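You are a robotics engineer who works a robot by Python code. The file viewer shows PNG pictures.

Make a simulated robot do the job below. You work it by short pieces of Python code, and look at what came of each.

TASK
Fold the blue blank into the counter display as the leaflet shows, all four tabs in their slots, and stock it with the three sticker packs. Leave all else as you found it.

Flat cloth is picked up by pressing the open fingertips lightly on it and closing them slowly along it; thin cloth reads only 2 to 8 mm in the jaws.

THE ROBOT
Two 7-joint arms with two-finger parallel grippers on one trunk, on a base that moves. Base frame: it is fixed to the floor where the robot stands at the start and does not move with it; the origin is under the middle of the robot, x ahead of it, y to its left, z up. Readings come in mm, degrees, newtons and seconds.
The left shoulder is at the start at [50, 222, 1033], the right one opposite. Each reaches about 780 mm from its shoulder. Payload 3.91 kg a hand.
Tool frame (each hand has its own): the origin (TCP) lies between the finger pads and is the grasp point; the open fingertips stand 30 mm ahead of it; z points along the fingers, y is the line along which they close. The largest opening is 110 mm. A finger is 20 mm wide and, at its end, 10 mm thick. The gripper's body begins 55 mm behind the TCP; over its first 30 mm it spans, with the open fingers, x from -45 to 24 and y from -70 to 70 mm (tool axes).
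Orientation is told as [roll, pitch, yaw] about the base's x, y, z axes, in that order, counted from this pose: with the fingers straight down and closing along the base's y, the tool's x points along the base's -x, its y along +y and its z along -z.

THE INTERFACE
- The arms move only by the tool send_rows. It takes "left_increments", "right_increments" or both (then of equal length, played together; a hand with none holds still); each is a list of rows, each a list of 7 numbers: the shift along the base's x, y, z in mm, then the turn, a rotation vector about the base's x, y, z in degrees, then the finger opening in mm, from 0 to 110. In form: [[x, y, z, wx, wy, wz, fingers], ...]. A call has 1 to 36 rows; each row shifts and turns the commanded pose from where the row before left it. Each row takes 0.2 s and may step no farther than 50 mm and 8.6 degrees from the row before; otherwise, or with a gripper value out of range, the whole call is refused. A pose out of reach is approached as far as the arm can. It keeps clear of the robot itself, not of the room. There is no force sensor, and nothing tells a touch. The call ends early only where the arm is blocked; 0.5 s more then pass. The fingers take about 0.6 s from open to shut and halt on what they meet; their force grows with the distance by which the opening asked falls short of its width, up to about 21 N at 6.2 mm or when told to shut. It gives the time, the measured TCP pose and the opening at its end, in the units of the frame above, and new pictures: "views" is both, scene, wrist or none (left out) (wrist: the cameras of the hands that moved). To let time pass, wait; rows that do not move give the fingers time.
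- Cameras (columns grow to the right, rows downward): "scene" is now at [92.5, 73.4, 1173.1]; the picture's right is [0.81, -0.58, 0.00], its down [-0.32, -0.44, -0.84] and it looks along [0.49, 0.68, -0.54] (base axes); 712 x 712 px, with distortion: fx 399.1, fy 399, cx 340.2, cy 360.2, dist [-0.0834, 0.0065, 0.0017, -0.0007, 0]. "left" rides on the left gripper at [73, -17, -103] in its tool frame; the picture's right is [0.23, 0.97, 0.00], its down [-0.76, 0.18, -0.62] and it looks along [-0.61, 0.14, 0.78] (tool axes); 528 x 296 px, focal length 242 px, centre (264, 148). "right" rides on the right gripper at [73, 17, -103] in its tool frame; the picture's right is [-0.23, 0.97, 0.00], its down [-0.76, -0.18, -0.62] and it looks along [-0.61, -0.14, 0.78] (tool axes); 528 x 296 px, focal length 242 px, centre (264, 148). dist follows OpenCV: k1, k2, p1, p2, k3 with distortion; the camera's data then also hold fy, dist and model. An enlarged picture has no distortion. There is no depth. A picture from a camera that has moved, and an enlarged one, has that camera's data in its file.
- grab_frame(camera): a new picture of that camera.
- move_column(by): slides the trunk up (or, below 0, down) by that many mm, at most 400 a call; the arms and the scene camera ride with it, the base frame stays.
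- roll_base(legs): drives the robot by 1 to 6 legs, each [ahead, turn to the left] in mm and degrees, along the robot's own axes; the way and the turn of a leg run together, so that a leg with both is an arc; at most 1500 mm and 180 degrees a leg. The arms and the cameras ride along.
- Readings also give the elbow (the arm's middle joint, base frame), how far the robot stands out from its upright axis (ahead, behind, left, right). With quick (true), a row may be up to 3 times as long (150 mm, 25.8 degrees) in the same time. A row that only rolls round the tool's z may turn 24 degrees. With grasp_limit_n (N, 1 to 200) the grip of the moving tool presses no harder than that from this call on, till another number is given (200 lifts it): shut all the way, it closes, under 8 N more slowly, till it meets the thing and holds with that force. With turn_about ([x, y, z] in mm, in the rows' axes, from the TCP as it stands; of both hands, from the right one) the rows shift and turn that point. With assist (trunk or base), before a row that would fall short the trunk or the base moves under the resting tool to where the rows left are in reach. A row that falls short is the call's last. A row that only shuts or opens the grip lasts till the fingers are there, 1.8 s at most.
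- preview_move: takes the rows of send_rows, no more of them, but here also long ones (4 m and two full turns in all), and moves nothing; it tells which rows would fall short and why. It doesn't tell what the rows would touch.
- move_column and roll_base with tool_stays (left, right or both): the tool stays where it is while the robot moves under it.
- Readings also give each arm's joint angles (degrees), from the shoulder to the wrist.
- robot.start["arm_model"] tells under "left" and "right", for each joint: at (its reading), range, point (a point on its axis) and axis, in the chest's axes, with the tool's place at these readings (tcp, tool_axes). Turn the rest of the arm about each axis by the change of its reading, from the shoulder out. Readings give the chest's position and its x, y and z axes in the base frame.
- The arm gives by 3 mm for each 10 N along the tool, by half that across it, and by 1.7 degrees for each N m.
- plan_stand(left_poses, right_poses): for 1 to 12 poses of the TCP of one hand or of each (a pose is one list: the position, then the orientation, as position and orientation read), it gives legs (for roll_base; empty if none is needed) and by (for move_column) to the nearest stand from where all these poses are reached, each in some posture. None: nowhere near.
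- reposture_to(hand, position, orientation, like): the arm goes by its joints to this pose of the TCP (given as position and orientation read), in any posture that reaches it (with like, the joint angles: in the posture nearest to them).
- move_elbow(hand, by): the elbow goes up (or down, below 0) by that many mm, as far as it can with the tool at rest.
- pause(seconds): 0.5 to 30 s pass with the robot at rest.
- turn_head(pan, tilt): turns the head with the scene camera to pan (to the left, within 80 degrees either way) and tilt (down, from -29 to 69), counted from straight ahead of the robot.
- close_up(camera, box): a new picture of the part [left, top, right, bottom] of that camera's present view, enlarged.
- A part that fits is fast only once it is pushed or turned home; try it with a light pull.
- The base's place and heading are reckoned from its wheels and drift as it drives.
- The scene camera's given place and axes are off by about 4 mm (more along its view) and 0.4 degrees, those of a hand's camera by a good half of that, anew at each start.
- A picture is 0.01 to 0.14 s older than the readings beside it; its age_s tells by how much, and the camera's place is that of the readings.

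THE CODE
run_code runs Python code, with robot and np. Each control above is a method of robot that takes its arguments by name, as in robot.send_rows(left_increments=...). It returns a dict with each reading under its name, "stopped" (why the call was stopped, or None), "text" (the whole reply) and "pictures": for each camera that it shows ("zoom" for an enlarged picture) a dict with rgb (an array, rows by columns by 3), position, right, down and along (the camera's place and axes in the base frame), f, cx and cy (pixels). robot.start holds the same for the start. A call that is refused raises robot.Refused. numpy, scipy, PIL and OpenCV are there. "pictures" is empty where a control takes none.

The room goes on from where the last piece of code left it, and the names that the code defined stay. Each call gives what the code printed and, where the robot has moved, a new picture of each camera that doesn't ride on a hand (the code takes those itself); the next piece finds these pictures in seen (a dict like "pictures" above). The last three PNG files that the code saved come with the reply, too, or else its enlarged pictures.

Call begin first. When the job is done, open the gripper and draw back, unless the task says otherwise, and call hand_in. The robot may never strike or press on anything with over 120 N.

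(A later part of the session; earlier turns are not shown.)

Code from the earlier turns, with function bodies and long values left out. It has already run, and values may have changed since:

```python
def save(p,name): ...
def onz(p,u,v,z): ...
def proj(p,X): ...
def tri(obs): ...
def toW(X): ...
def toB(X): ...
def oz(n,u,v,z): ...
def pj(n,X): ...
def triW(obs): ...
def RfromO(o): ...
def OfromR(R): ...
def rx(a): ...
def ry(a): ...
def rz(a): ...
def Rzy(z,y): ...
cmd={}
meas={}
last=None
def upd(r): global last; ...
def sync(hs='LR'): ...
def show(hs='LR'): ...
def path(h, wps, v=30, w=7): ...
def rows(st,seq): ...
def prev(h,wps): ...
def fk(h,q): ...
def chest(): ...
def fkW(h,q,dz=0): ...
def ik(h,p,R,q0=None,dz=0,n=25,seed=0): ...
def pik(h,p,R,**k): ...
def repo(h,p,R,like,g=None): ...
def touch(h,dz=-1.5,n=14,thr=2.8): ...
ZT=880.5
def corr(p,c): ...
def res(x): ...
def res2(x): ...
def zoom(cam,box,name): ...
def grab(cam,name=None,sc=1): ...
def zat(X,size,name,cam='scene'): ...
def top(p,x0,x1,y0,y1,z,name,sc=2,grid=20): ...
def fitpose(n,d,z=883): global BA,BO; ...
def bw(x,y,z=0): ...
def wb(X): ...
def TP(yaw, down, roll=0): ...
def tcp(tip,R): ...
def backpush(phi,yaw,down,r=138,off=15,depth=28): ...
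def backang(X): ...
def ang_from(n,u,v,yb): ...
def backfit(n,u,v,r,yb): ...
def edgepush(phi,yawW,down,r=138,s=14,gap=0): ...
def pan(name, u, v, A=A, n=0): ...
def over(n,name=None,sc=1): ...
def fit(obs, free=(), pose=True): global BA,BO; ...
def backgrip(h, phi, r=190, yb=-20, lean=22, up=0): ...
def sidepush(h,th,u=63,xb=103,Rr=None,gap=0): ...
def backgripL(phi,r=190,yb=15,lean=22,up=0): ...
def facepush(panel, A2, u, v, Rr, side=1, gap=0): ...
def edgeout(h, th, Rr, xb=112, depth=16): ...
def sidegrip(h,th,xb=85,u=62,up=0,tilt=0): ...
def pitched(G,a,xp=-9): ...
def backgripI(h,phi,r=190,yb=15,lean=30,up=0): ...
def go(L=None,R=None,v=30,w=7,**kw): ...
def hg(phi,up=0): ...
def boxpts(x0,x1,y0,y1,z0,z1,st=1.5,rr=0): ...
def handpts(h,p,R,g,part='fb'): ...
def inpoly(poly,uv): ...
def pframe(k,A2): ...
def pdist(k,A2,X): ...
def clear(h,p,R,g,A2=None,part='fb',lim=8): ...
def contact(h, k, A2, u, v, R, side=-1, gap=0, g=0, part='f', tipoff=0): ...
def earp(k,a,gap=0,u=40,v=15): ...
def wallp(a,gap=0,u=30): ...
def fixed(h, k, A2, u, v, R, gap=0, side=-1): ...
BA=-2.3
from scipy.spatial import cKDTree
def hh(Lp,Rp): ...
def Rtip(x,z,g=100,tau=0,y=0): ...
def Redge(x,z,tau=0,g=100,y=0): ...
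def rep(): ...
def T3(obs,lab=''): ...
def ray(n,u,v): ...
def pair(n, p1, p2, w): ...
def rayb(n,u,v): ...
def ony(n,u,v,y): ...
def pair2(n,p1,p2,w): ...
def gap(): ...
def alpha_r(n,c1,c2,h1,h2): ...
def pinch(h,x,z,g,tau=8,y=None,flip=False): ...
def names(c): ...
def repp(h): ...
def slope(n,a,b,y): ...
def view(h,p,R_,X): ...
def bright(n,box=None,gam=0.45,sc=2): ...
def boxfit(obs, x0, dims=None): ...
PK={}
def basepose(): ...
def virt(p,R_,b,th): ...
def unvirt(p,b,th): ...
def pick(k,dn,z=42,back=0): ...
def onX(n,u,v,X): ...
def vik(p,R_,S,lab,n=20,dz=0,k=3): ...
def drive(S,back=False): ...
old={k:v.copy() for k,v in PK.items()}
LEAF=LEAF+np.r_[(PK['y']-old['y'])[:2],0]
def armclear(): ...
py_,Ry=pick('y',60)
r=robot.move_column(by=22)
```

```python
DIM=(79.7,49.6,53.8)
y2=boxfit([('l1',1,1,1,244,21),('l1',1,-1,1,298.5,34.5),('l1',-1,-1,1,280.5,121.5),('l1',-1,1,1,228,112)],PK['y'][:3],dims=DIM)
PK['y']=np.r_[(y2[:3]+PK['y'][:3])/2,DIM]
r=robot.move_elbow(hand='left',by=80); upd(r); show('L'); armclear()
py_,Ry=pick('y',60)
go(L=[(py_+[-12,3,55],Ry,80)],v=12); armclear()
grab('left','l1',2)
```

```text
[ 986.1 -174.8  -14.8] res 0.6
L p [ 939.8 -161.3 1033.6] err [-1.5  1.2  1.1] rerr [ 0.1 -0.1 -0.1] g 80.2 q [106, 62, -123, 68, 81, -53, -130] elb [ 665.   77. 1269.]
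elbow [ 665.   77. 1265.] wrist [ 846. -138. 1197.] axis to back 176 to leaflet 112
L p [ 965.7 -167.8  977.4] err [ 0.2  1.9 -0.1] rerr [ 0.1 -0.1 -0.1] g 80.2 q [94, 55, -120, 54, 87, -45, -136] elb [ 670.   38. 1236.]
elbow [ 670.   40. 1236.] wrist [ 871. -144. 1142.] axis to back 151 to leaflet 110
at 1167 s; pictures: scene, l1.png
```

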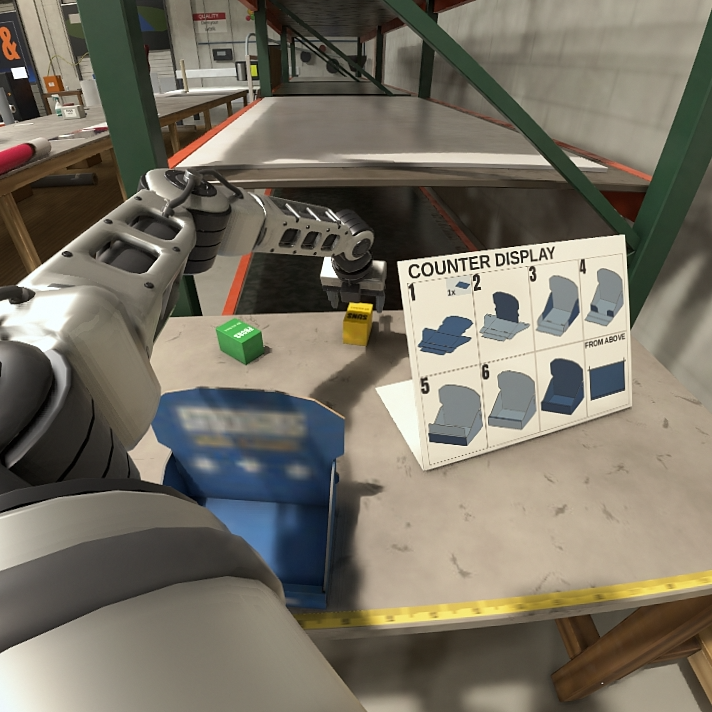

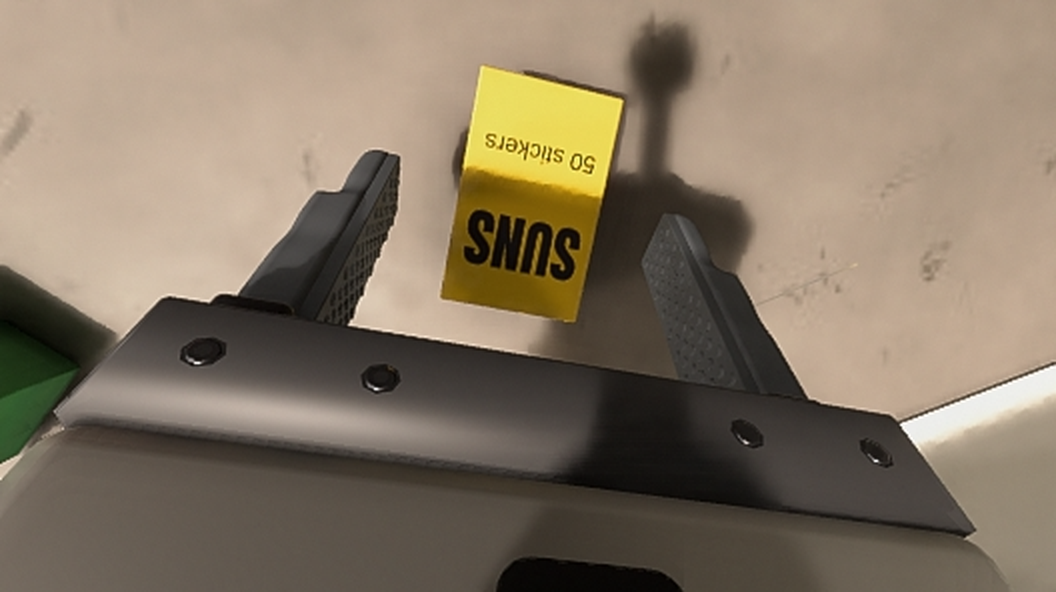

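```python
go(L=[(py_+[0,-1,0],Ry,80)],v=10); armclear()
go(L=[(None,None,0)],grasp_limit_n=14)
r=robot.pause(seconds=0.5); upd(r); show('L')
go(L=[(py_+[0,-1,15],Ry,0)],v=6,quiet=True)
go(L=[(py_+[-25,15,80],Ry,0)],v=15); armclear()
grab('left','l1',2)
```

```text
L p [ 977.8 -171.5  922.1] err [ 0.2  2.2 -0.4] rerr [ 0.1 -0.1 -0.1] g 80.2 q [81, 48, -116, 39, 94, -39, -144] elb [ 667.    5. 1200.]
elbow [ 666.    2. 1198.] wrist [ 885. -150. 1085.] axis to back 123 to leaflet 113
L p [ 977.9 -172.2  922.8] err [0.3 1.5 0.3] rerr [ 0.1 -0.1 -0.1] g 49.4 q [81, 48, -116, 39, 94, -39, -144] elb [ 667.    5. 1200.]
L p [ 977.9 -172.2  922.8] err [0.3 1.5 0.3] rerr [ 0.1 -0.1 -0.1] g 49.1 q [81, 48, -116, 39, 94, -39, -144] elb [ 667.    5. 1200.]
L p [ 951.7 -158.  1002.7] err [-0.8 -0.3  0.2] rerr [ 0.1 -0.1 -0.1] g 49.1 q [97, 60, -118, 63, 81, -49, -133] elb [ 672.   66. 1253.]
elbow [ 670.   66. 1249.] wrist [ 860. -134. 1166.] axis to back 165 to leaflet 113
at 1174 s; pictures: scene, l1.png
```

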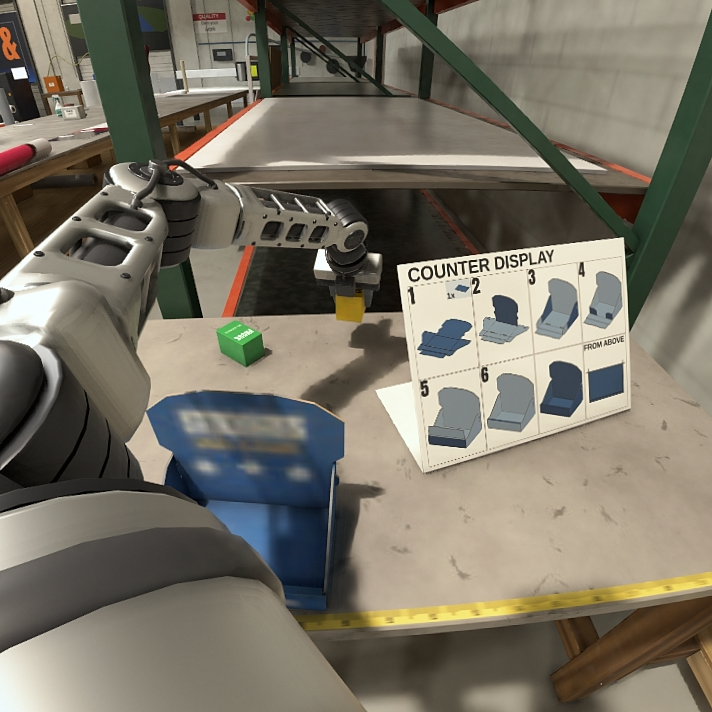

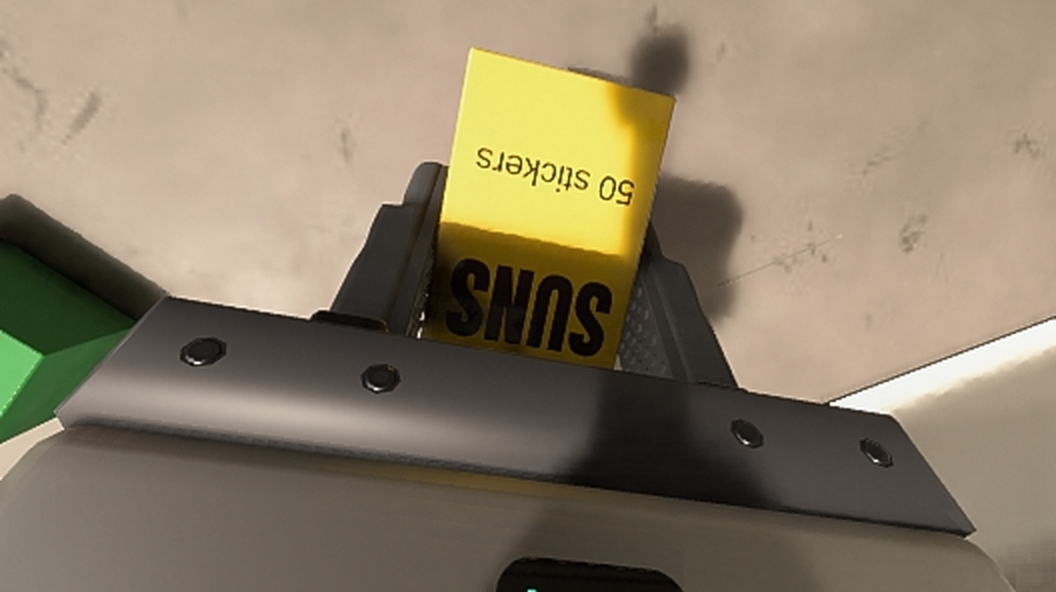

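```python
Rs=TP(35,60); ps=np.array([780,195,py_[2]])
go(L=[(np.array([860,-20,1010.]),TP(5,60),0)],v=25); armclear()
go(L=[(ps+[0,0,85],Rs,0)],v=25); armclear()
go(L=[(ps+[0,0,30],Rs,0)],v=15); armclear()
go(L=[(ps+[0,0,6],Rs,0)],v=8); armclear()
grab('left','l1',2)
```

```text
L p [ 859.9  -19.4 1009.2] err [-0.1  0.6 -0.8] rerr [-0.1  0.2 -0. ] g 49.1 q [105, 91, -118, 101, 58, -68, -104] elb [ 615.  213. 1236.]
elbow [ 616.  211. 1238.] wrist [ 766.  -27. 1174.] axis to back 161 to leaflet 183
L p [ 778.8  195.5 1008.3] err [-1.2  0.5  0.8] rerr [ 0.3 -0.1 -0.1] g 49.1 q [104, 126, -109, 115, 50, -81, -101] elb [ 473.  313. 1191.]
elbow [ 473.  315. 1191.] wrist [ 702.  141. 1173.] axis to back 152 to leaflet 357
L p [782.  193.9 952.5] err [ 2.  -1.1  0. ] rerr [ 0.3 -0.1 -0.1] g 49.1 q [105, 124, -120, 111, 45, -72, -95] elb [ 483.  310. 1188.]
elbow [ 482.  311. 1188.] wrist [ 704.  140. 1118.] axis to back 118 to leaflet 355
L p [781.6 195.  928.8] err [ 1.6 -0.   0.3] rerr [ 0.3 -0.1 -0.1] g 49.1 q [107, 124, -126, 109, 42, -69, -92] elb [ 486.  307. 1183.]
elbow [ 485.  309. 1184.] wrist [ 701.  140. 1093.] axis to back 105 to leaflet 356
at 1180 s; pictures: scene, l1.png
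```

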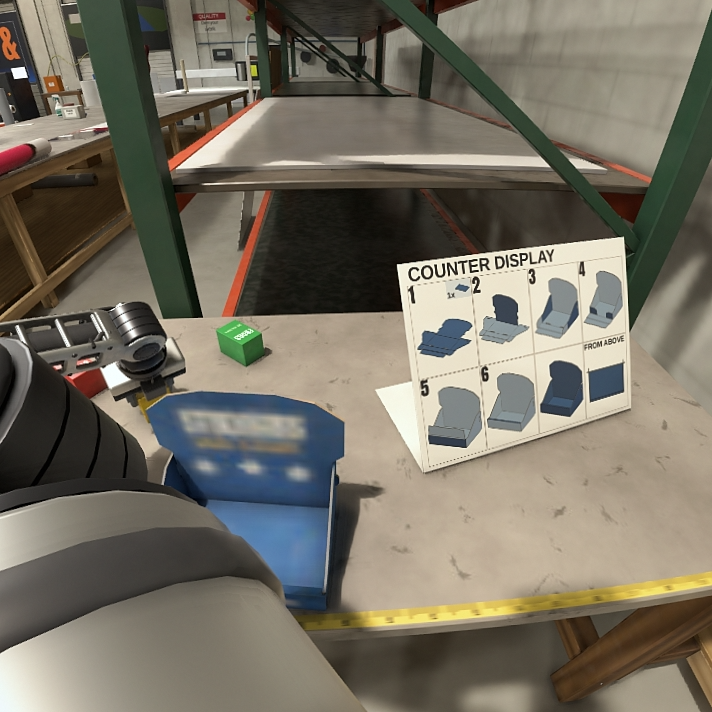

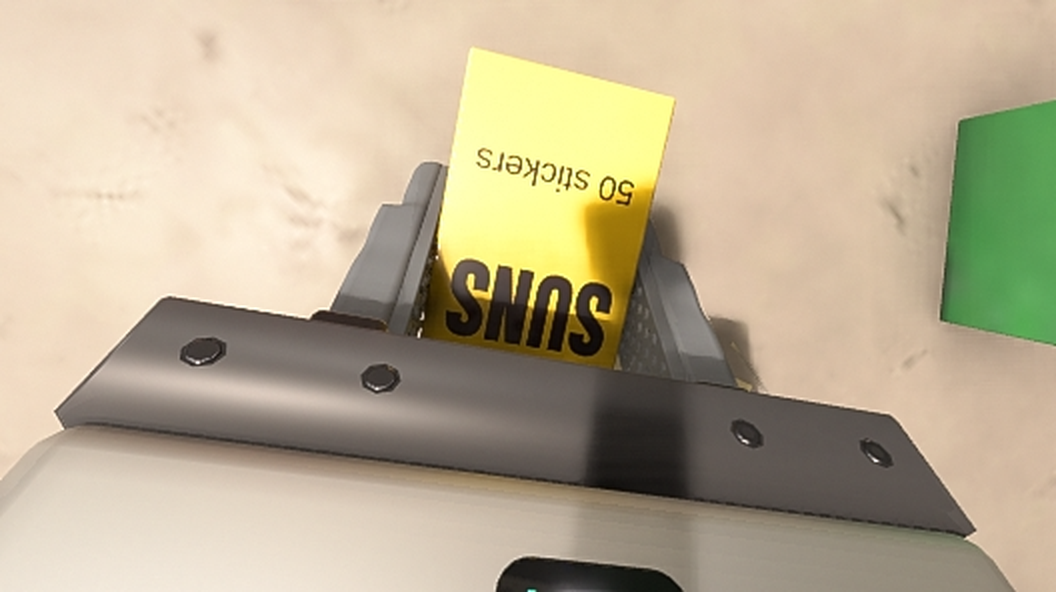

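```python
go(L=[(ps+[0,0,-0.5],Rs,0)],v=2); 
go(L=[(None,None,76)])
PK['y']=np.r_[meas['L'][0][:2]+7.5*rz(35)[:2,0],35,DIM]
go(L=[(ps+[0,0,85],Rs,76)],v=15); armclear()
pg_,Rg=pick('g',90,z=46)
pik('L',pg_,Rg,q0=np.array([49,77,-58,40,91,-78,-115.]))
go(L=[(pg_+[-15,5,85],Rg,80)],v=20); armclear()
grab('left','l1',2)
```

```text
L p [778.4 194.9 924.6] err [-1.6 -0.1  2.6] rerr [ 0.2 -0.2 -0.1] g 49.1 q [107, 123, -127, 108, 41, -68, -92] elb [ 487.  308. 1183.]
L p [779.7 193.5 922.3] err [-0.3 -1.5  0.3] rerr [ 0.1 -0.1 -0. ] g 76.0 q [107, 123, -128, 108, 41, -67, -91] elb [ 487.  308. 1183.]
L p [ 780.5  194.5 1007.1] err [ 0.5 -0.5 -0.4] rerr [ 0.1 -0.1 -0.1] g 76.0 q [103, 126, -108, 114, 50, -80, -100] elb [ 474.  317. 1196.]
elbow [ 475.  316. 1194.] wrist [ 703.  140. 1171.] axis to back 152 to leaflet 356
L margin 31 [58, 68, -63, 33, 86, -79, -117] elb [ 655.  117. 1175.]
L p [ 919.2   72.3 1010.8] err [ 0.5  1.4 -0.7] rerr [-0.2 -0.1  0.1] g 80.3 q [102, 78, -116, 50, 102, -80, -110] elb [ 645.  159. 1247.]
elbow [ 645.  157. 1247.] wrist [ 918.   72. 1201.] axis to back 180 to leaflet 316
at 1186 s; pictures: scene, l1.png
```

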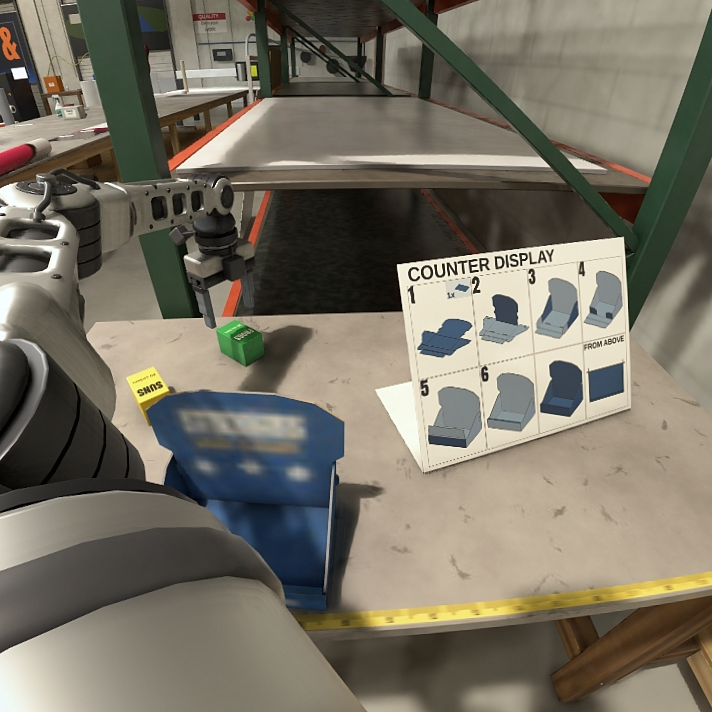

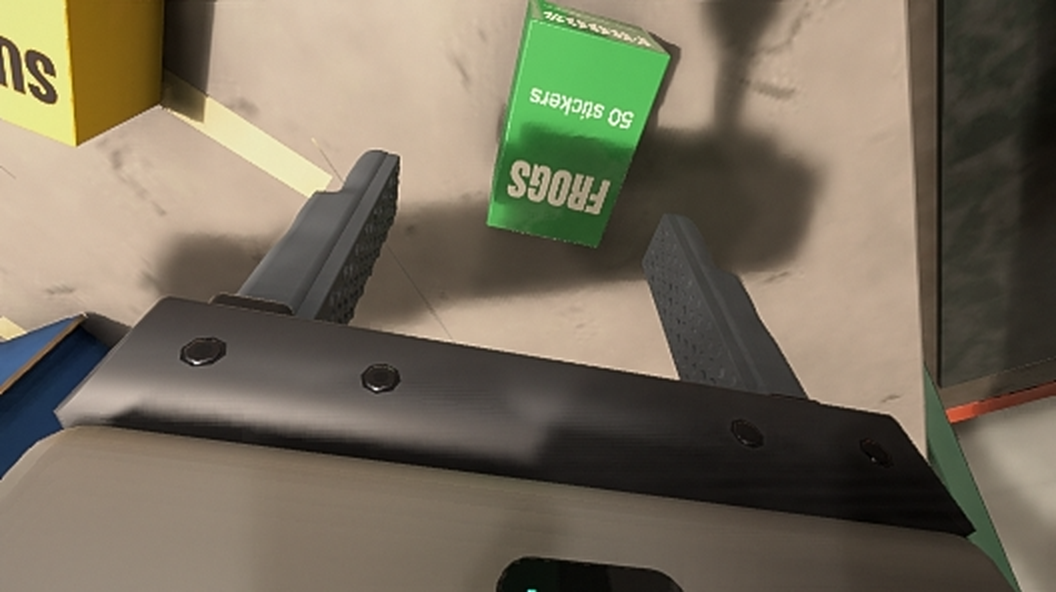

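```python
g2=boxfit([('l1',1,1,1,264.5,10),('l1',1,-1,1,335,28),('l1',-1,-1,1,299,123.5),('l1',-1,1,1,243.5,112.5)],PK['g'][:3],dims=DIM)
PK['g']=np.r_[(g2[:3]+PK['g'][:3])/2,DIM]
pg_,Rg=pick('g',90,z=51)
go(L=[(pg_+[0,0,50],Rg,76)],v=12); armclear()
go(L=[(pg_+[0,-1,0],Rg,76)],v=10); armclear()
go(L=[(None,None,0)],grasp_limit_n=14)
r=robot.pause(seconds=0.5); upd(r); show('L'); zg=meas['L'][0][2]
go(L=[(pg_+[0,-1,15],Rg,0)],v=6,quiet=True)
go(L=[(pg_+[-25,10,100],Rg,0)],v=15); armclear()
grab('left','l1',2)
```

```text
[934.1  66.7  49.1] res 0.8
L p [933.4  66.3 980.5] err [-0.5 -0.1 -1. ] rerr [-0.1 -0.1 -0.1] g 75.9 q [92, 72, -116, 40, 109, -76, -115] elb [ 656.  125. 1236.]
elbow [ 657.  127. 1236.] wrist [ 932.   67. 1171.] axis to back 166 to leaflet 305
L p [934.9  64.7 932. ] err [ 1.  -0.7  0.5] rerr [ 0.1  0.1 -0.1] g 75.9 q [80, 67, -113, 32, 116, -70, -119] elb [ 662.  105. 1207.]
elbow [ 662.  104. 1210.] wrist [ 934.   65. 1122.] axis to back 142 to leaflet 292
L p [935.9  65.4 931.1] err [ 2.   0.1 -0.4] rerr [-0.   0.  -0.1] g 49.1 q [80, 68, -113, 32, 116, -70, -119] elb [ 662.  105. 1207.]
L p [935.9  65.4 931.1] err [ 2.   0.1 -0.4] rerr [-0.   0.  -0.1] g 49.3 q [80, 68, -113, 32, 116, -70, -119] elb [ 662.  105. 1207.]
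L p [ 907.7   77.3 1031.7] err [-1.2  1.   0.2] rerr [-0.   0.  -0.1] g 49.3 q [102, 83, -108, 56, 95, -85, -107] elb [ 637.  180. 1243.]
elbow [ 637.  176. 1245.] wrist [ 907.   78. 1223.] axis to back 185 to leaflet 323
at 1193 s; pictures: scene, l1.png
```

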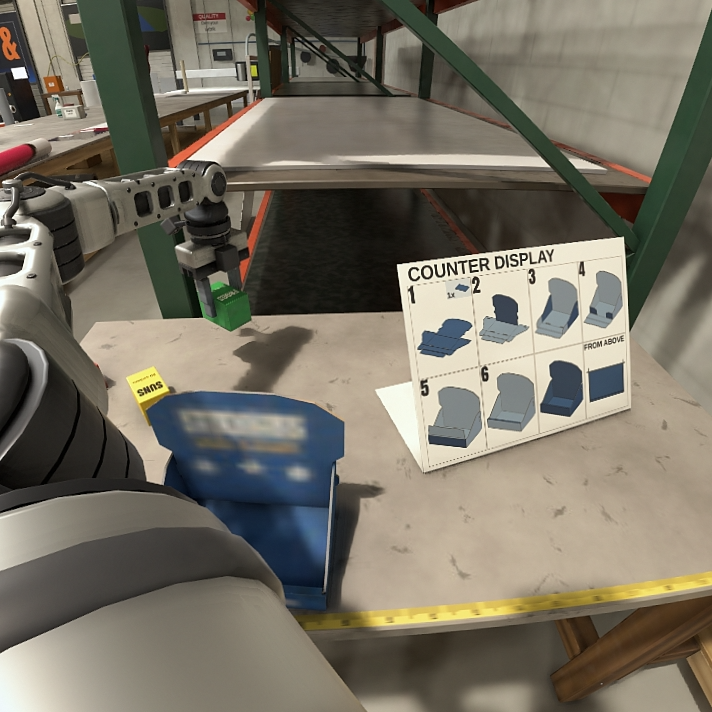

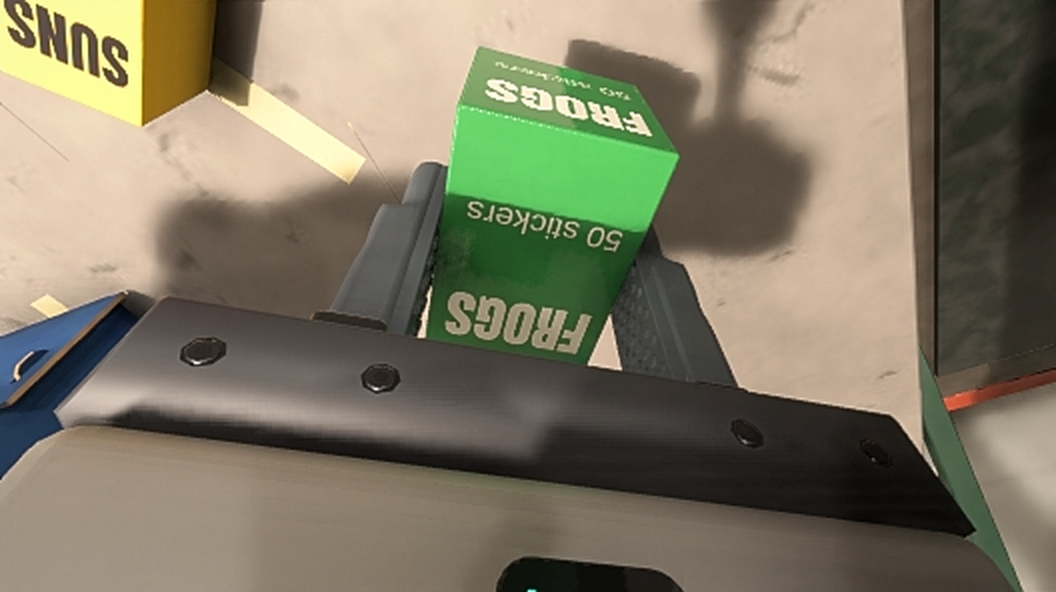

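```python
go(L=[(np.array([800,180,1045.]),TP(55,90),0)],v=25); armclear()
def legs_(legs):
    gs={h:cmd[h][2] for h in 'LR'}
    r=robot.roll_base(legs=legs); upd(r); sync()
    for h in 'LR': cmd[h][2]=gs[h]
    print(r['stopped'],basepose()); show(); return r
r=legs_([[-296,0],[0,29]])
b0,t0=basepose(); d=np.array([160,95])-b0; print(d,np.degrees(np.arctan2(d[1],d[0])))
r=legs_([[float(min(190,(160-b0[0])/np.cos(np.radians(t0)))),0]])
r=robot.turn_head(pan=18,tilt=50); upd(r); grab('scene','s1')
```

```text
L p [ 799.8  181.4 1045.1] err [-0.2  1.4  0.1] rerr [ 0.2 -0.5 -0. ] g 49.3 q [111, 114, -101, 88, 81, -97, -100] elb [ 531.  287. 1203.]
elbow [ 532.  287. 1203.] wrist [ 799.  181. 1236.] axis to back 219 to leaflet 400
None (array([-22.6, 176.9]), -22.1)
L p [ 412.3  694.6 1047.9] err [0. 0. 0.] rerr [0. 0. 0.] g 49.3 q [110, 114, -101, 87, 82, -97, -100] elb [ 130.  654. 1208.]
R p [ 162.9 -117.8 1032.7] err [0. 0. 0.] rerr [0. 0. 0.] g 0.2 q [98, 62, -104, 141, 87, -83, -31] elb [ -11. -346. 1258.]
[182.6 -81.9] -24.154159933717995
None (array([159.3, 102.8]), -22.2)
L p [ 592.4  621.8 1046.4] err [0. 0. 0.] rerr [0. 0. 0.] g 49.3 q [110, 114, -101, 87, 82, -97, -100] elb [ 307.  584. 1206.]
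R p [ 342.5 -189.3 1031.4] err [0. 0. 0.] rerr [0. 0. 0.] g 0.2 q [98, 62, -104, 141, 87, -83, -31] elb [ 166. -418. 1259.]
at 1202 s; pictures: scene, s1.png
```

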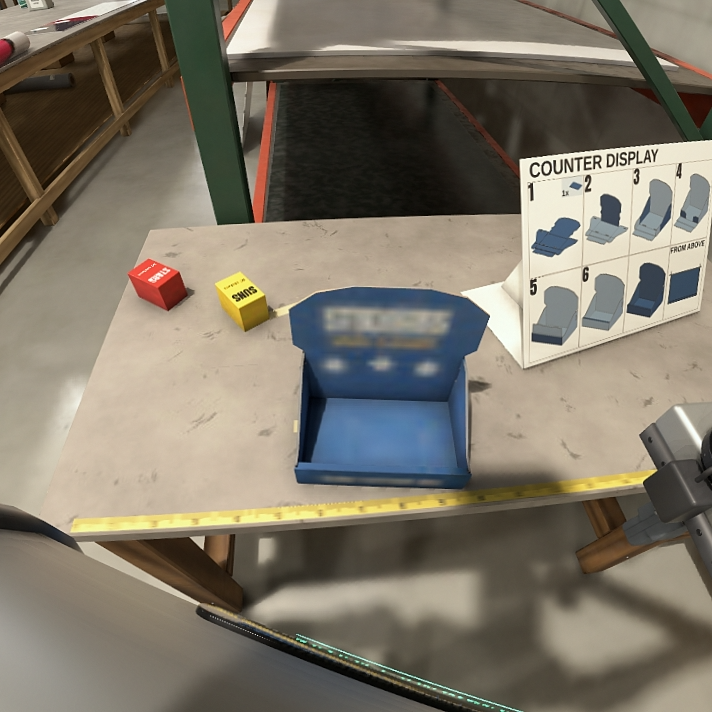

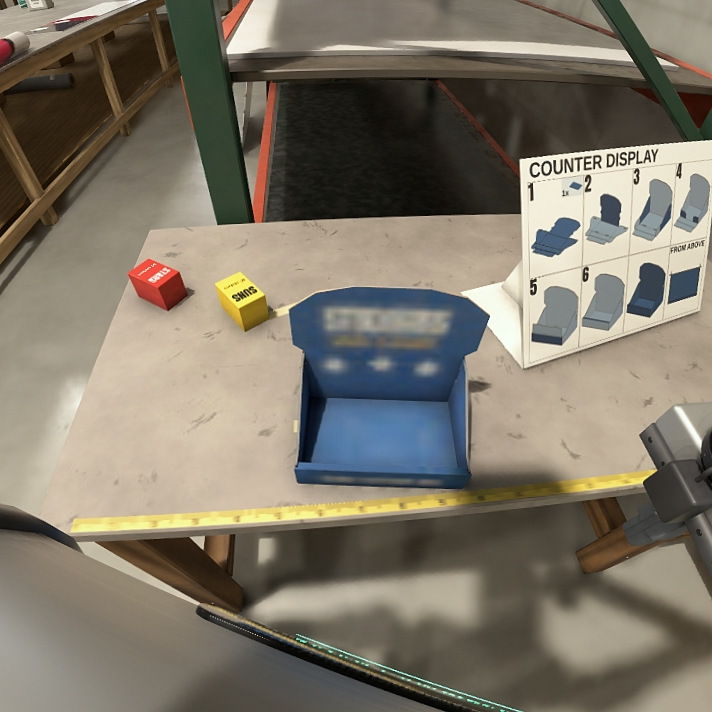

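```python
zat(bw(65,0,70),330,'z1'); zoom('scene',[120,245,195,320],'pr'); zoom('scene',[205,265,280,340],'py')
```

```text
at 1202 s; pictures: z1.png, pr.png, py.png
```

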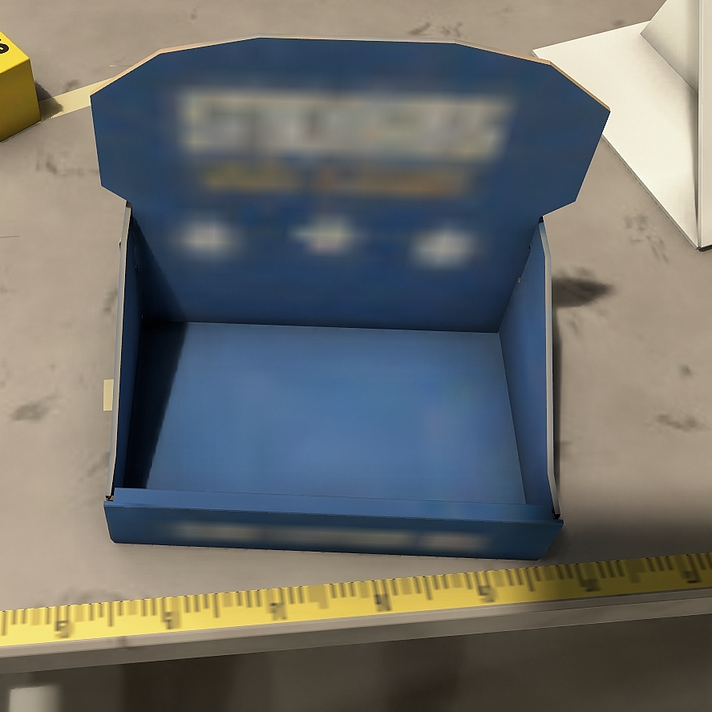

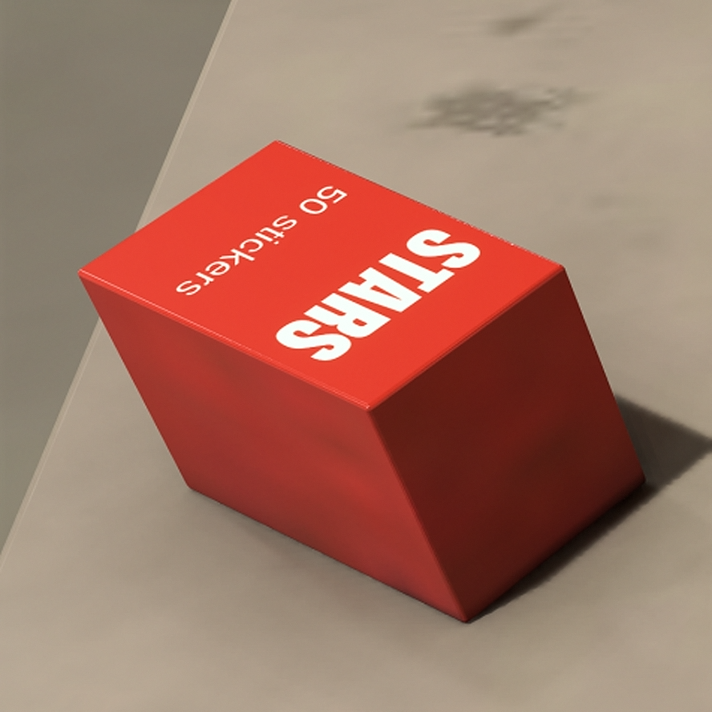

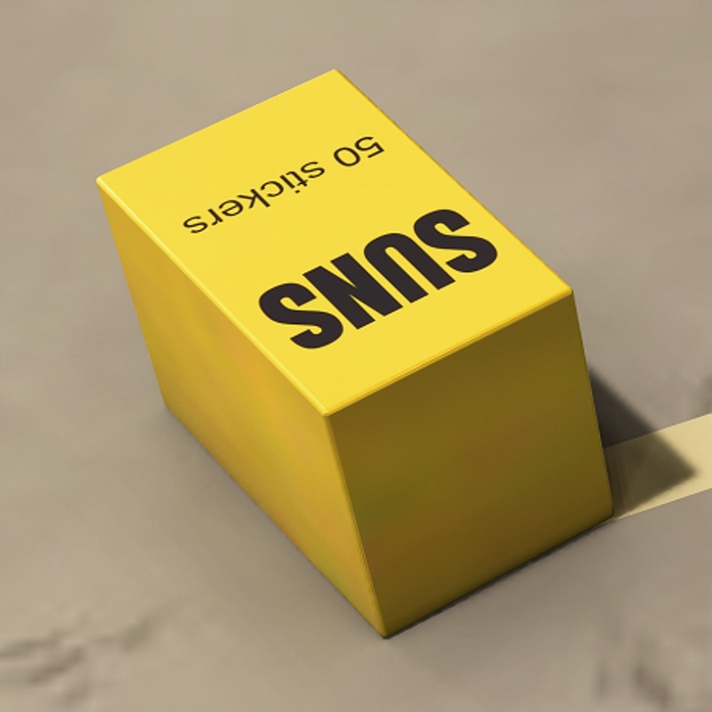

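```python
fit([('z1','f',42,102,104,503,-1.15),('z1','f',0,102,112,542,-1.15),('z1','f',0,-102,542,559,-1.15),('z1','f',42,-102,563,521,-1.15),('z1','b',110,-113,576,202),('z1','b',170,-113,609,112),('z1','b',170,113,91,96),('z1','b',110,113,102,187),('z1','fl',129,-100,498,333),('z1','fl',129,100,143,320),('z1','sR',94,110,548,254,0),('z1','sL',94,110,124,239,0)],free=('b','sL','sR'),pose=True)
over('z1')
PK['r']=boxfit([('pr',1,1,1,78,273),('pr',1,-1,1,276,140),('pr',-1,-1,1,565,267),('pr',-1,1,1,370,411),('pr',1,1,0,189,489),('pr',-1,1,0,467,623),('pr',-1,-1,0,646,483)],PK['r'][:3])
PK['y']=boxfit([('py',1,1,1,96,181),('py',1,-1,1,336,68),('py',-1,-1,1,574,291),('py',-1,1,1,327,417),('py',1,1,0,165,406),('py',-1,1,0,386,638),('py',-1,-1,0,614,515)],PK['y'][:3])
RP=TP(180+BA,90)
wp=[(np.array([580,480,1050.]),TP(120,90),0),(bw(45,260,170),RP,0),(bw(55,100,170),RP,0),(bw(57,-52,160),RP,0),(bw(60,-54,54),RP,0)]
for s_ in path('L',wp,20,6):
    c=clear('L',s_[0],s_[1],56,lim=14)
    if c: print(wb(s_[0]).round(),c)
prev('L',wp); print(hh((bw(60,-54,54),RP,56),meas['R']),hh((bw(57,-52,160),RP,56),meas['R']))
```

```text
BO [459.6  17.6 880.5] BA -6.68 {'b': 89.9, 'sL': 89.6, 'sR': 89.9, 'eL': 86.3, 'eR': 89.0, 'f': 89, 't': 91, 'i': 88} res [ 0.8  1.2  0.9 -0.4 -1.6 -0.1 -0.6  1.4 -0.7  0.2  1.1 -0.6 -0.7 -0.1
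  0.   0.3  0.9 -1.6 -0.2 -1.3 -0.   0.1 -0.   0.7]
[842.6 365.   55.1  79.5  49.1  54.1] res 0.3
[783.6 208.5  35.7  79.4  48.9  53.7] res 0.4
[ 58. -53. 107.] {'sR': 11.6}
[ 59. -53.  89.] {'sR': 8.6}
[ 59. -54.  72.] {'sR': 3.8}
[ 60. -54.  54.] {'sR': 3.4}
L every row is in reach
98.5 88.5
at 1202 s; pictures: scene, z1o.png
```

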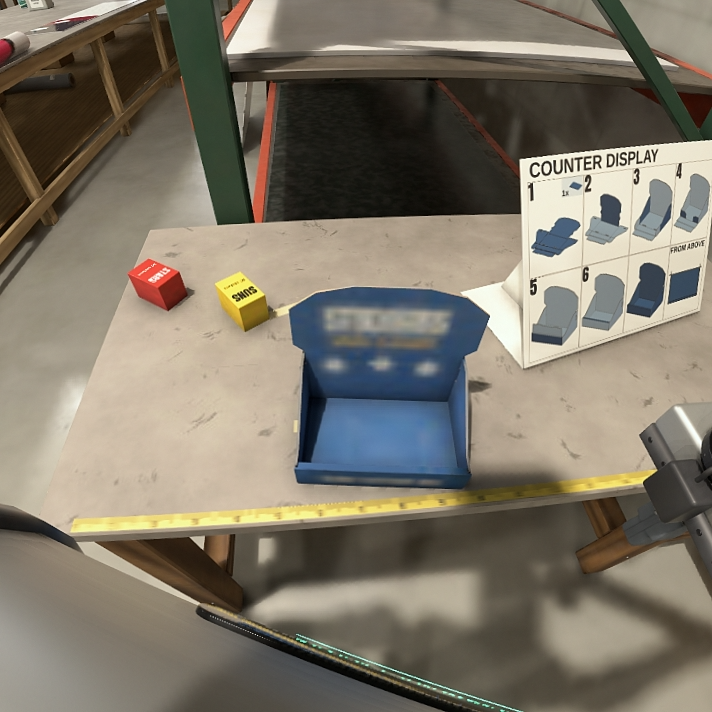

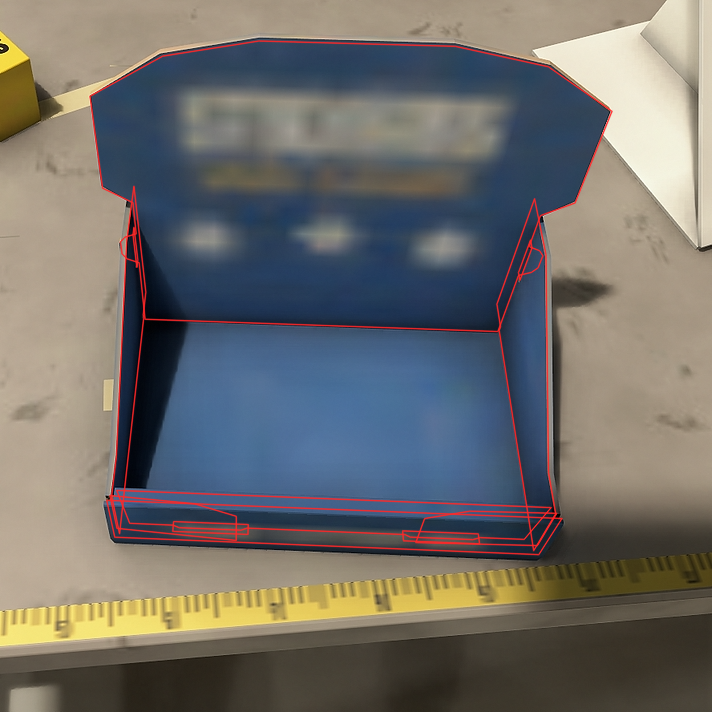

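```python
go(L=wp[:2],v=30,w=8); armclear()
go(L=[wp[2],(bw(57,-48,165),RP,0)],v=20); armclear()
go(L=[(bw(59,-50,115),RP,0)],v=12); print(wb(meas['L'][0]))
grab('left','l1',2); zat(bw(65,0,70),330,'z1')
```

```text
L p [ 533.1  268.  1050.3] err [-1.5 -2.6 -0.2] rerr [ 0.3 -0.  -0. ] g 49.3 q [107, 84, -106, 138, 92, -90, 69] elb [ 444.  544. 1244.]
elbow [ 445.  542. 1244.] wrist [ 534.  267. 1240.] axis to back 252 to leaflet 542
L p [ 509.7  -37.  1045. ] err [-1.  -0.3 -0.5] rerr [-0.2  0.1 -0. ] g 49.3 q [102, 16, -103, 104, 99, -78, 101] elb [ 580.  235. 1293.]
elbow [ 577.  237. 1293.] wrist [ 509.  -37. 1236.] axis to back 169 to leaflet 330
L p [512.1 -40.  996.8] err [-0.4 -1.1  1.3] rerr [-0.2  0.1 -0. ] g 49.3 q [97, 15, -107, 102, 93, -74, 101] elb [ 577.  229. 1264.]
[ 58.8 -51.2 116.3]
at 1211 s; pictures: scene, l1.png, z1.png
```

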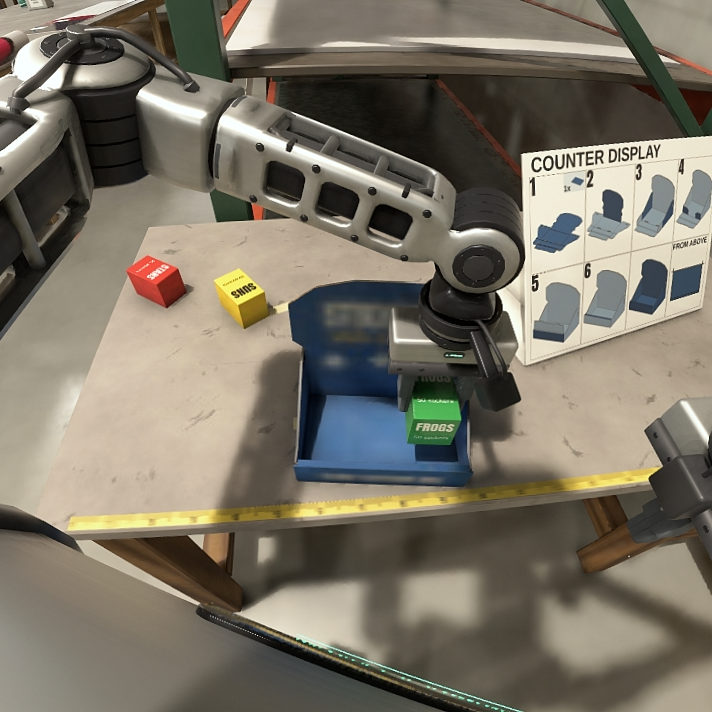

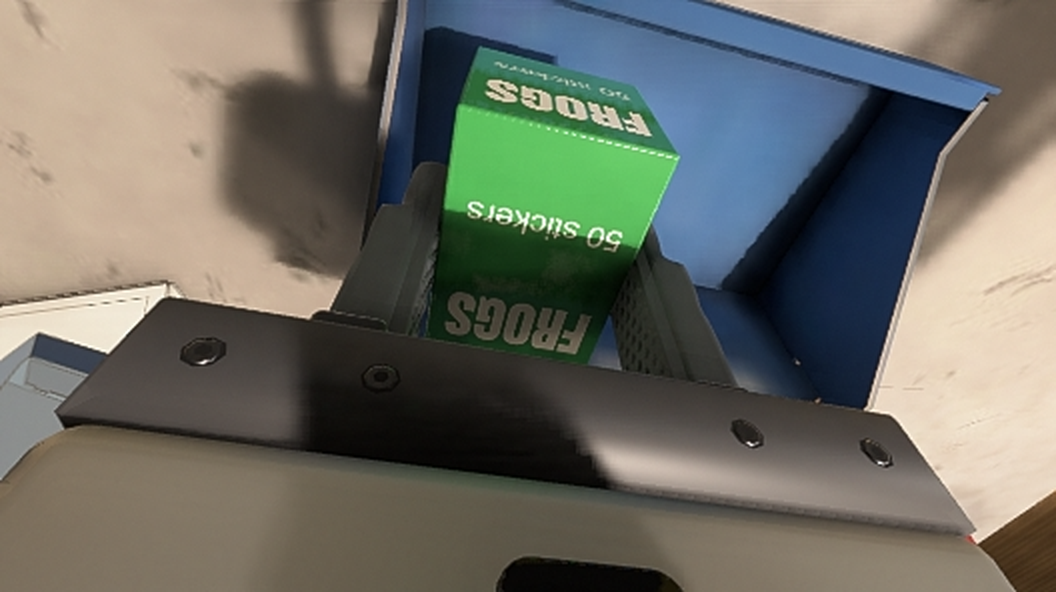

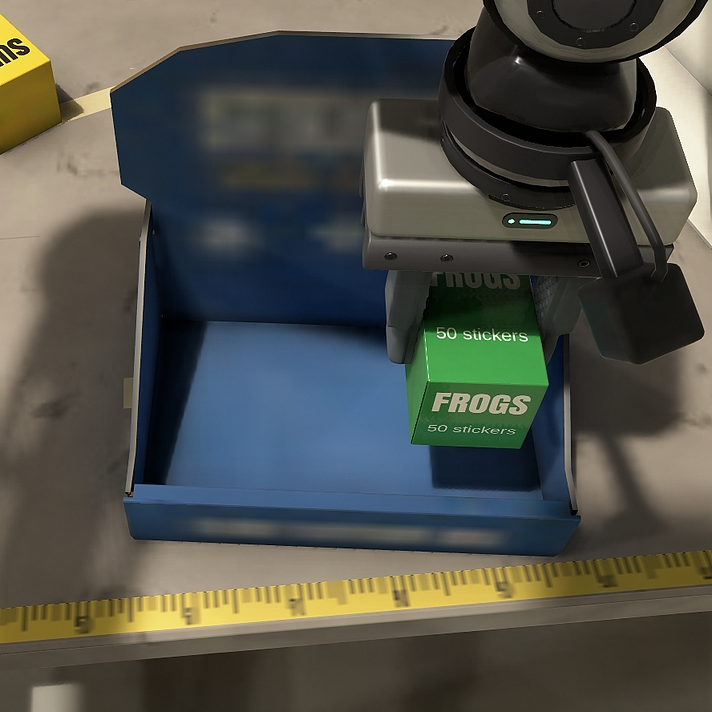

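```python
print(ony('l1',199,5,-101),wb(oz('l1',195,42,ZT+60)),wb(oz('l1',470.5,77,ZT+43.2)),wb(oz('l1',492,49.5,ZT+43.2)))
zpl=zg-ZT+2.3
go(L=[(bw(60,-48.5,zpl+25),RP,0)],v=10); armclear(); print(wb(meas['L'][0]))
go(L=[(bw(60,-48.5,zpl+5),RP,0)],v=5); print(wb(meas['L'][0]))
grab('left','l1',2); zat(bw(65,0,70),330,'z1')
```

```text
[  19.7 -101.    53.2] [  39.2 -100.8   60. ] [23.2 98.3 43.2] [ 2.8 98.1 43.2]
L p [513.4 -38.8 957. ] err [-0.2 -1.3 -1.4] rerr [-0.2  0.  -0. ] g 49.3 q [93, 14, -110, 100, 89, -70, 102] elb [ 580.  223. 1246.]
elbow [ 580.  224. 1246.] wrist [ 513.  -39. 1148.] axis to back 96 to leaflet 296
[ 60.  -49.8  76.5]
L p [514.  -38.9 939.5] err [ 0.4 -1.4  1.1] rerr [-0.2  0.  -0. ] g 49.3 q [90, 13, -112, 99, 87, -69, 102] elb [ 580.  224. 1234.]
[ 60.6 -49.8  59. ]
at 1213 s; pictures: scene, l1.png, z1.png
```

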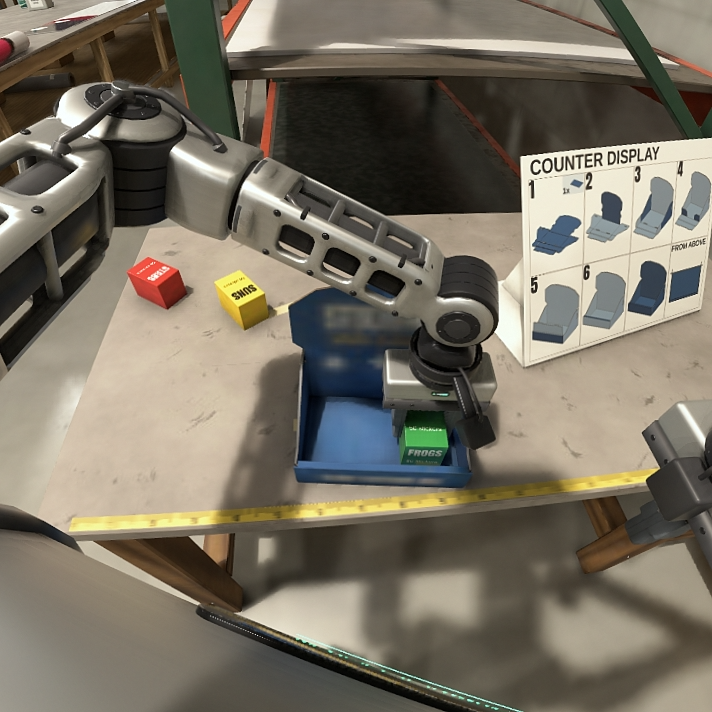

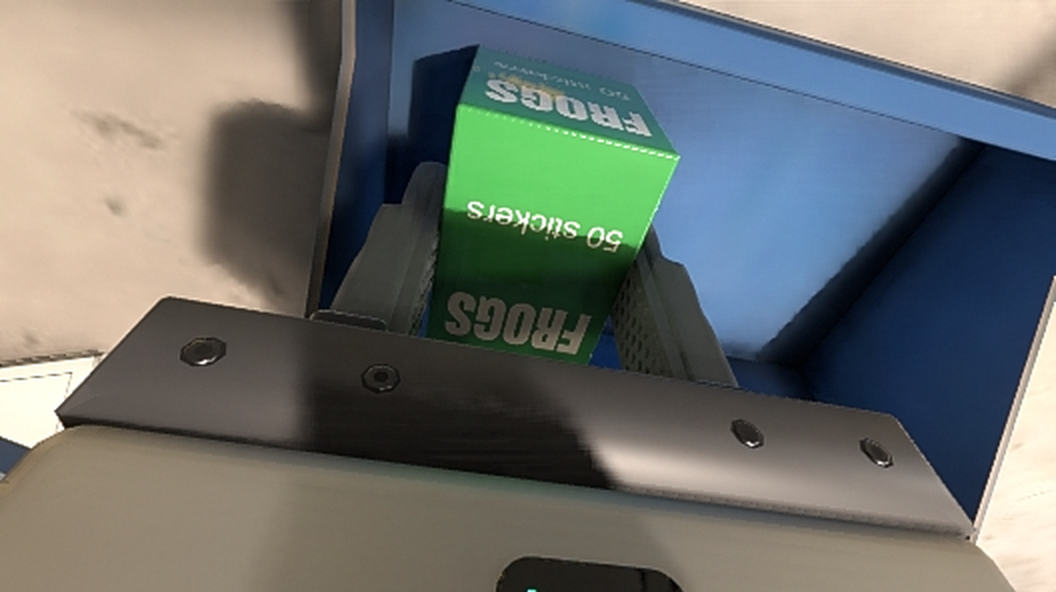

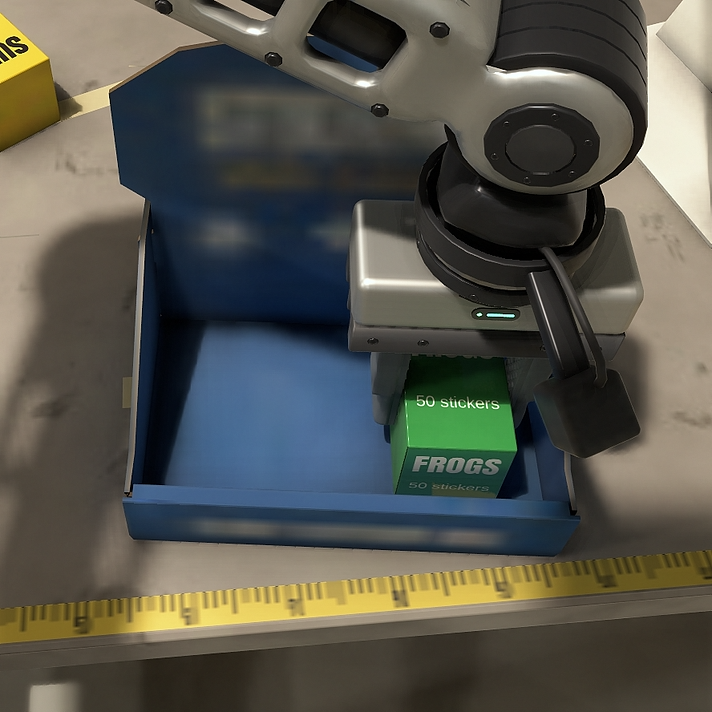

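```python
go(L=[(bw(60,-48.5,zpl-0.8),RP,0)],v=2); print(wb(meas['L'][0]))
go(L=[(None,None,58)]); yc=wb(meas['L'][0])[1]; print(wb(meas['L'][0]))
go(L=[(bw(60,-48.5,zpl+50),RP,58)],v=10,quiet=True)
go(L=[(bw(60,-20,zpl+50),RP,30),(bw(60,-3,zpl+50),RP,0)],v=12,quiet=True)
go(L=[(bw(60,-3,60),RP,0)],v=10); print(wb(meas['L'][0]))
grab('left','l1',2); zat(bw(65,0,70),330,'z1')
```

```text
L p [513.2 -38.7 934.4] err [-0.4 -1.2  1.8] rerr [ 0.1 -0.  -0. ] g 49.3 q [90, 13, -112, 98, 87, -68, 102] elb [ 576.  218. 1234.]
[ 59.8 -49.7  53.9]
L p [513.  -39.  933.9] err [-0.6 -1.5  1.3] rerr [ 0.1 -0.  -0. ] g 58.5 q [90, 13, -112, 98, 86, -68, 102] elb [ 579.  220. 1231.]
[ 59.6 -50.   53.4]
L p [520.3   5.3 941. ] err [ 1.4 -2.4  0.5] rerr [ 0.2 -0.2 -0.1] g 0.0 q [92, 21, -113, 107, 85, -68, 102] elb [ 582.  262. 1241.]
[61.6 -5.2 60.5]
at 1220 s; pictures: scene, l1.png, z1.png
```

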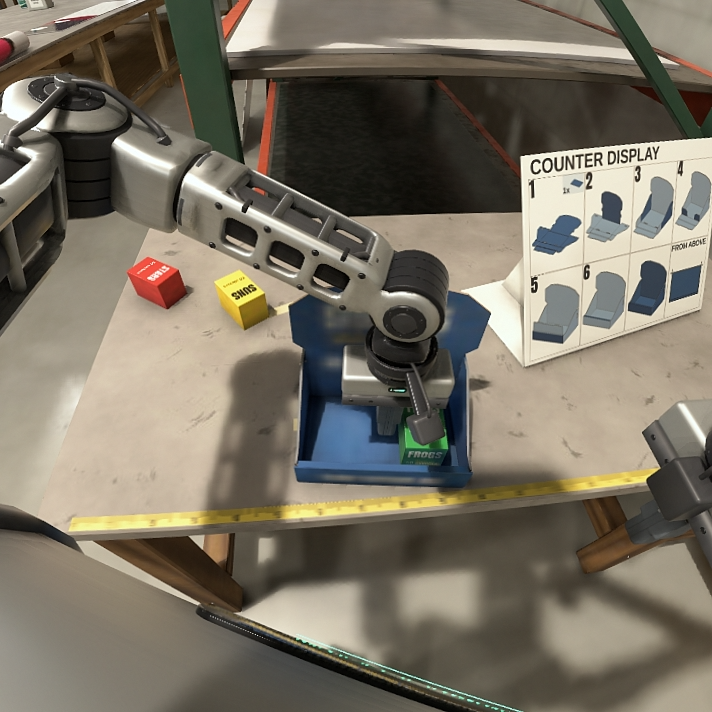

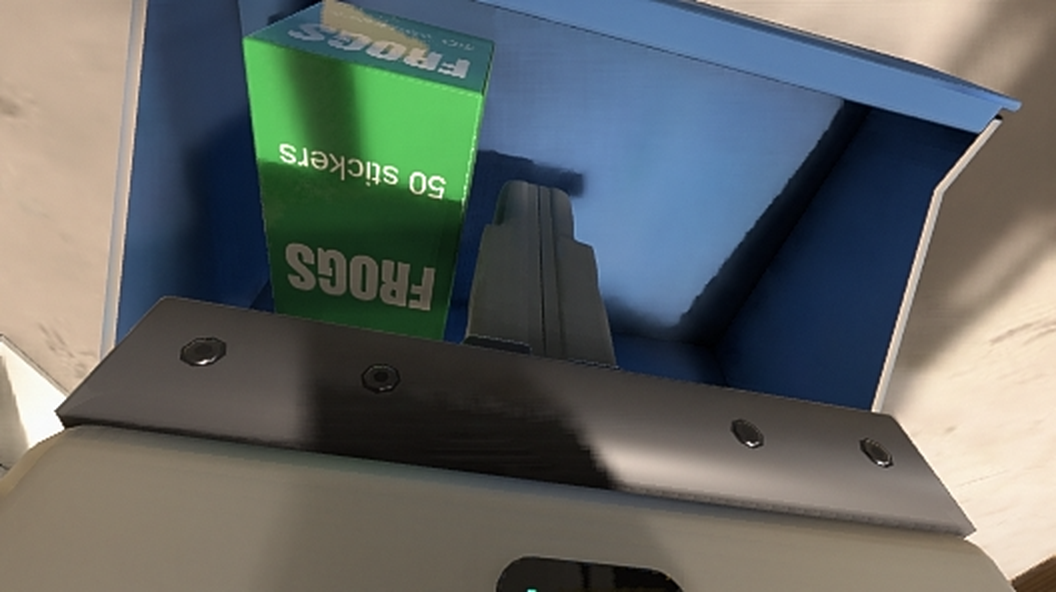

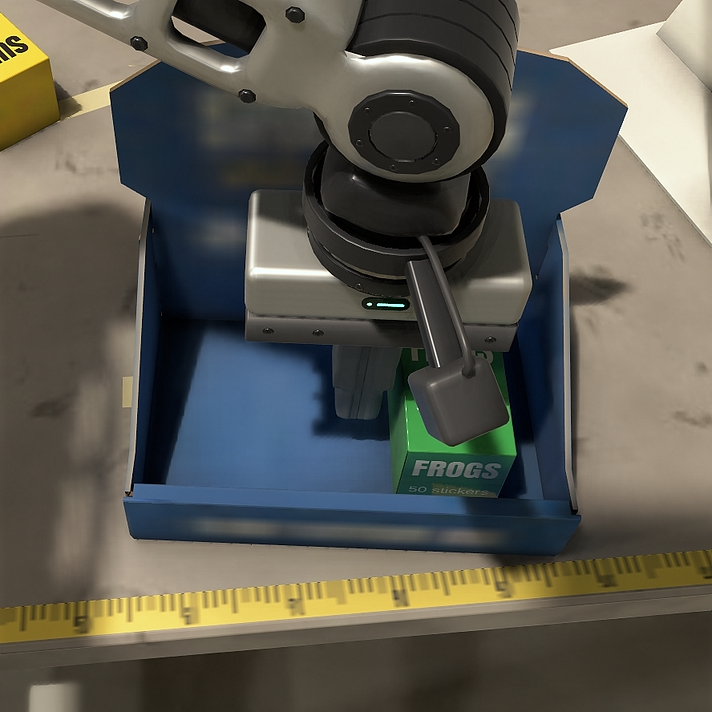

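```python
go(L=[(bw(60,-33.5,59.5),RP,0)],v=2.5); print(wb(meas['L'][0]))
go(L=[(bw(60,-22,60),RP,0)],v=5,quiet=True)
go(L=[(bw(58,-10,130),RP,0),(bw(55,30,170),RP,0)],v=15,quiet=True)
grab('left','l1',2)
go(L=[(bw(45,230,170),RP,76)],v=25); 
zat(bw(65,0,70),330,'z1')
```

```text
L p [514.  -23.8 940.3] err [-1.3 -1.2  0.3] rerr [ 0.3 -0.2 -0.1] g 0.0 q [91, 15, -112, 102, 87, -68, 102] elb [ 578.  234. 1236.]
[ 58.8 -34.8  59.8]
L p [ 528.3  239.1 1051.6] err [-2.8 -1.7  1.1] rerr [-0.1 -0.1 -0.2] g 76.5 q [109, 77, -110, 138, 92, -86, 76] elb [ 471.  521. 1260.]
at 1228 s; pictures: scene, l1.png, z1.png
```

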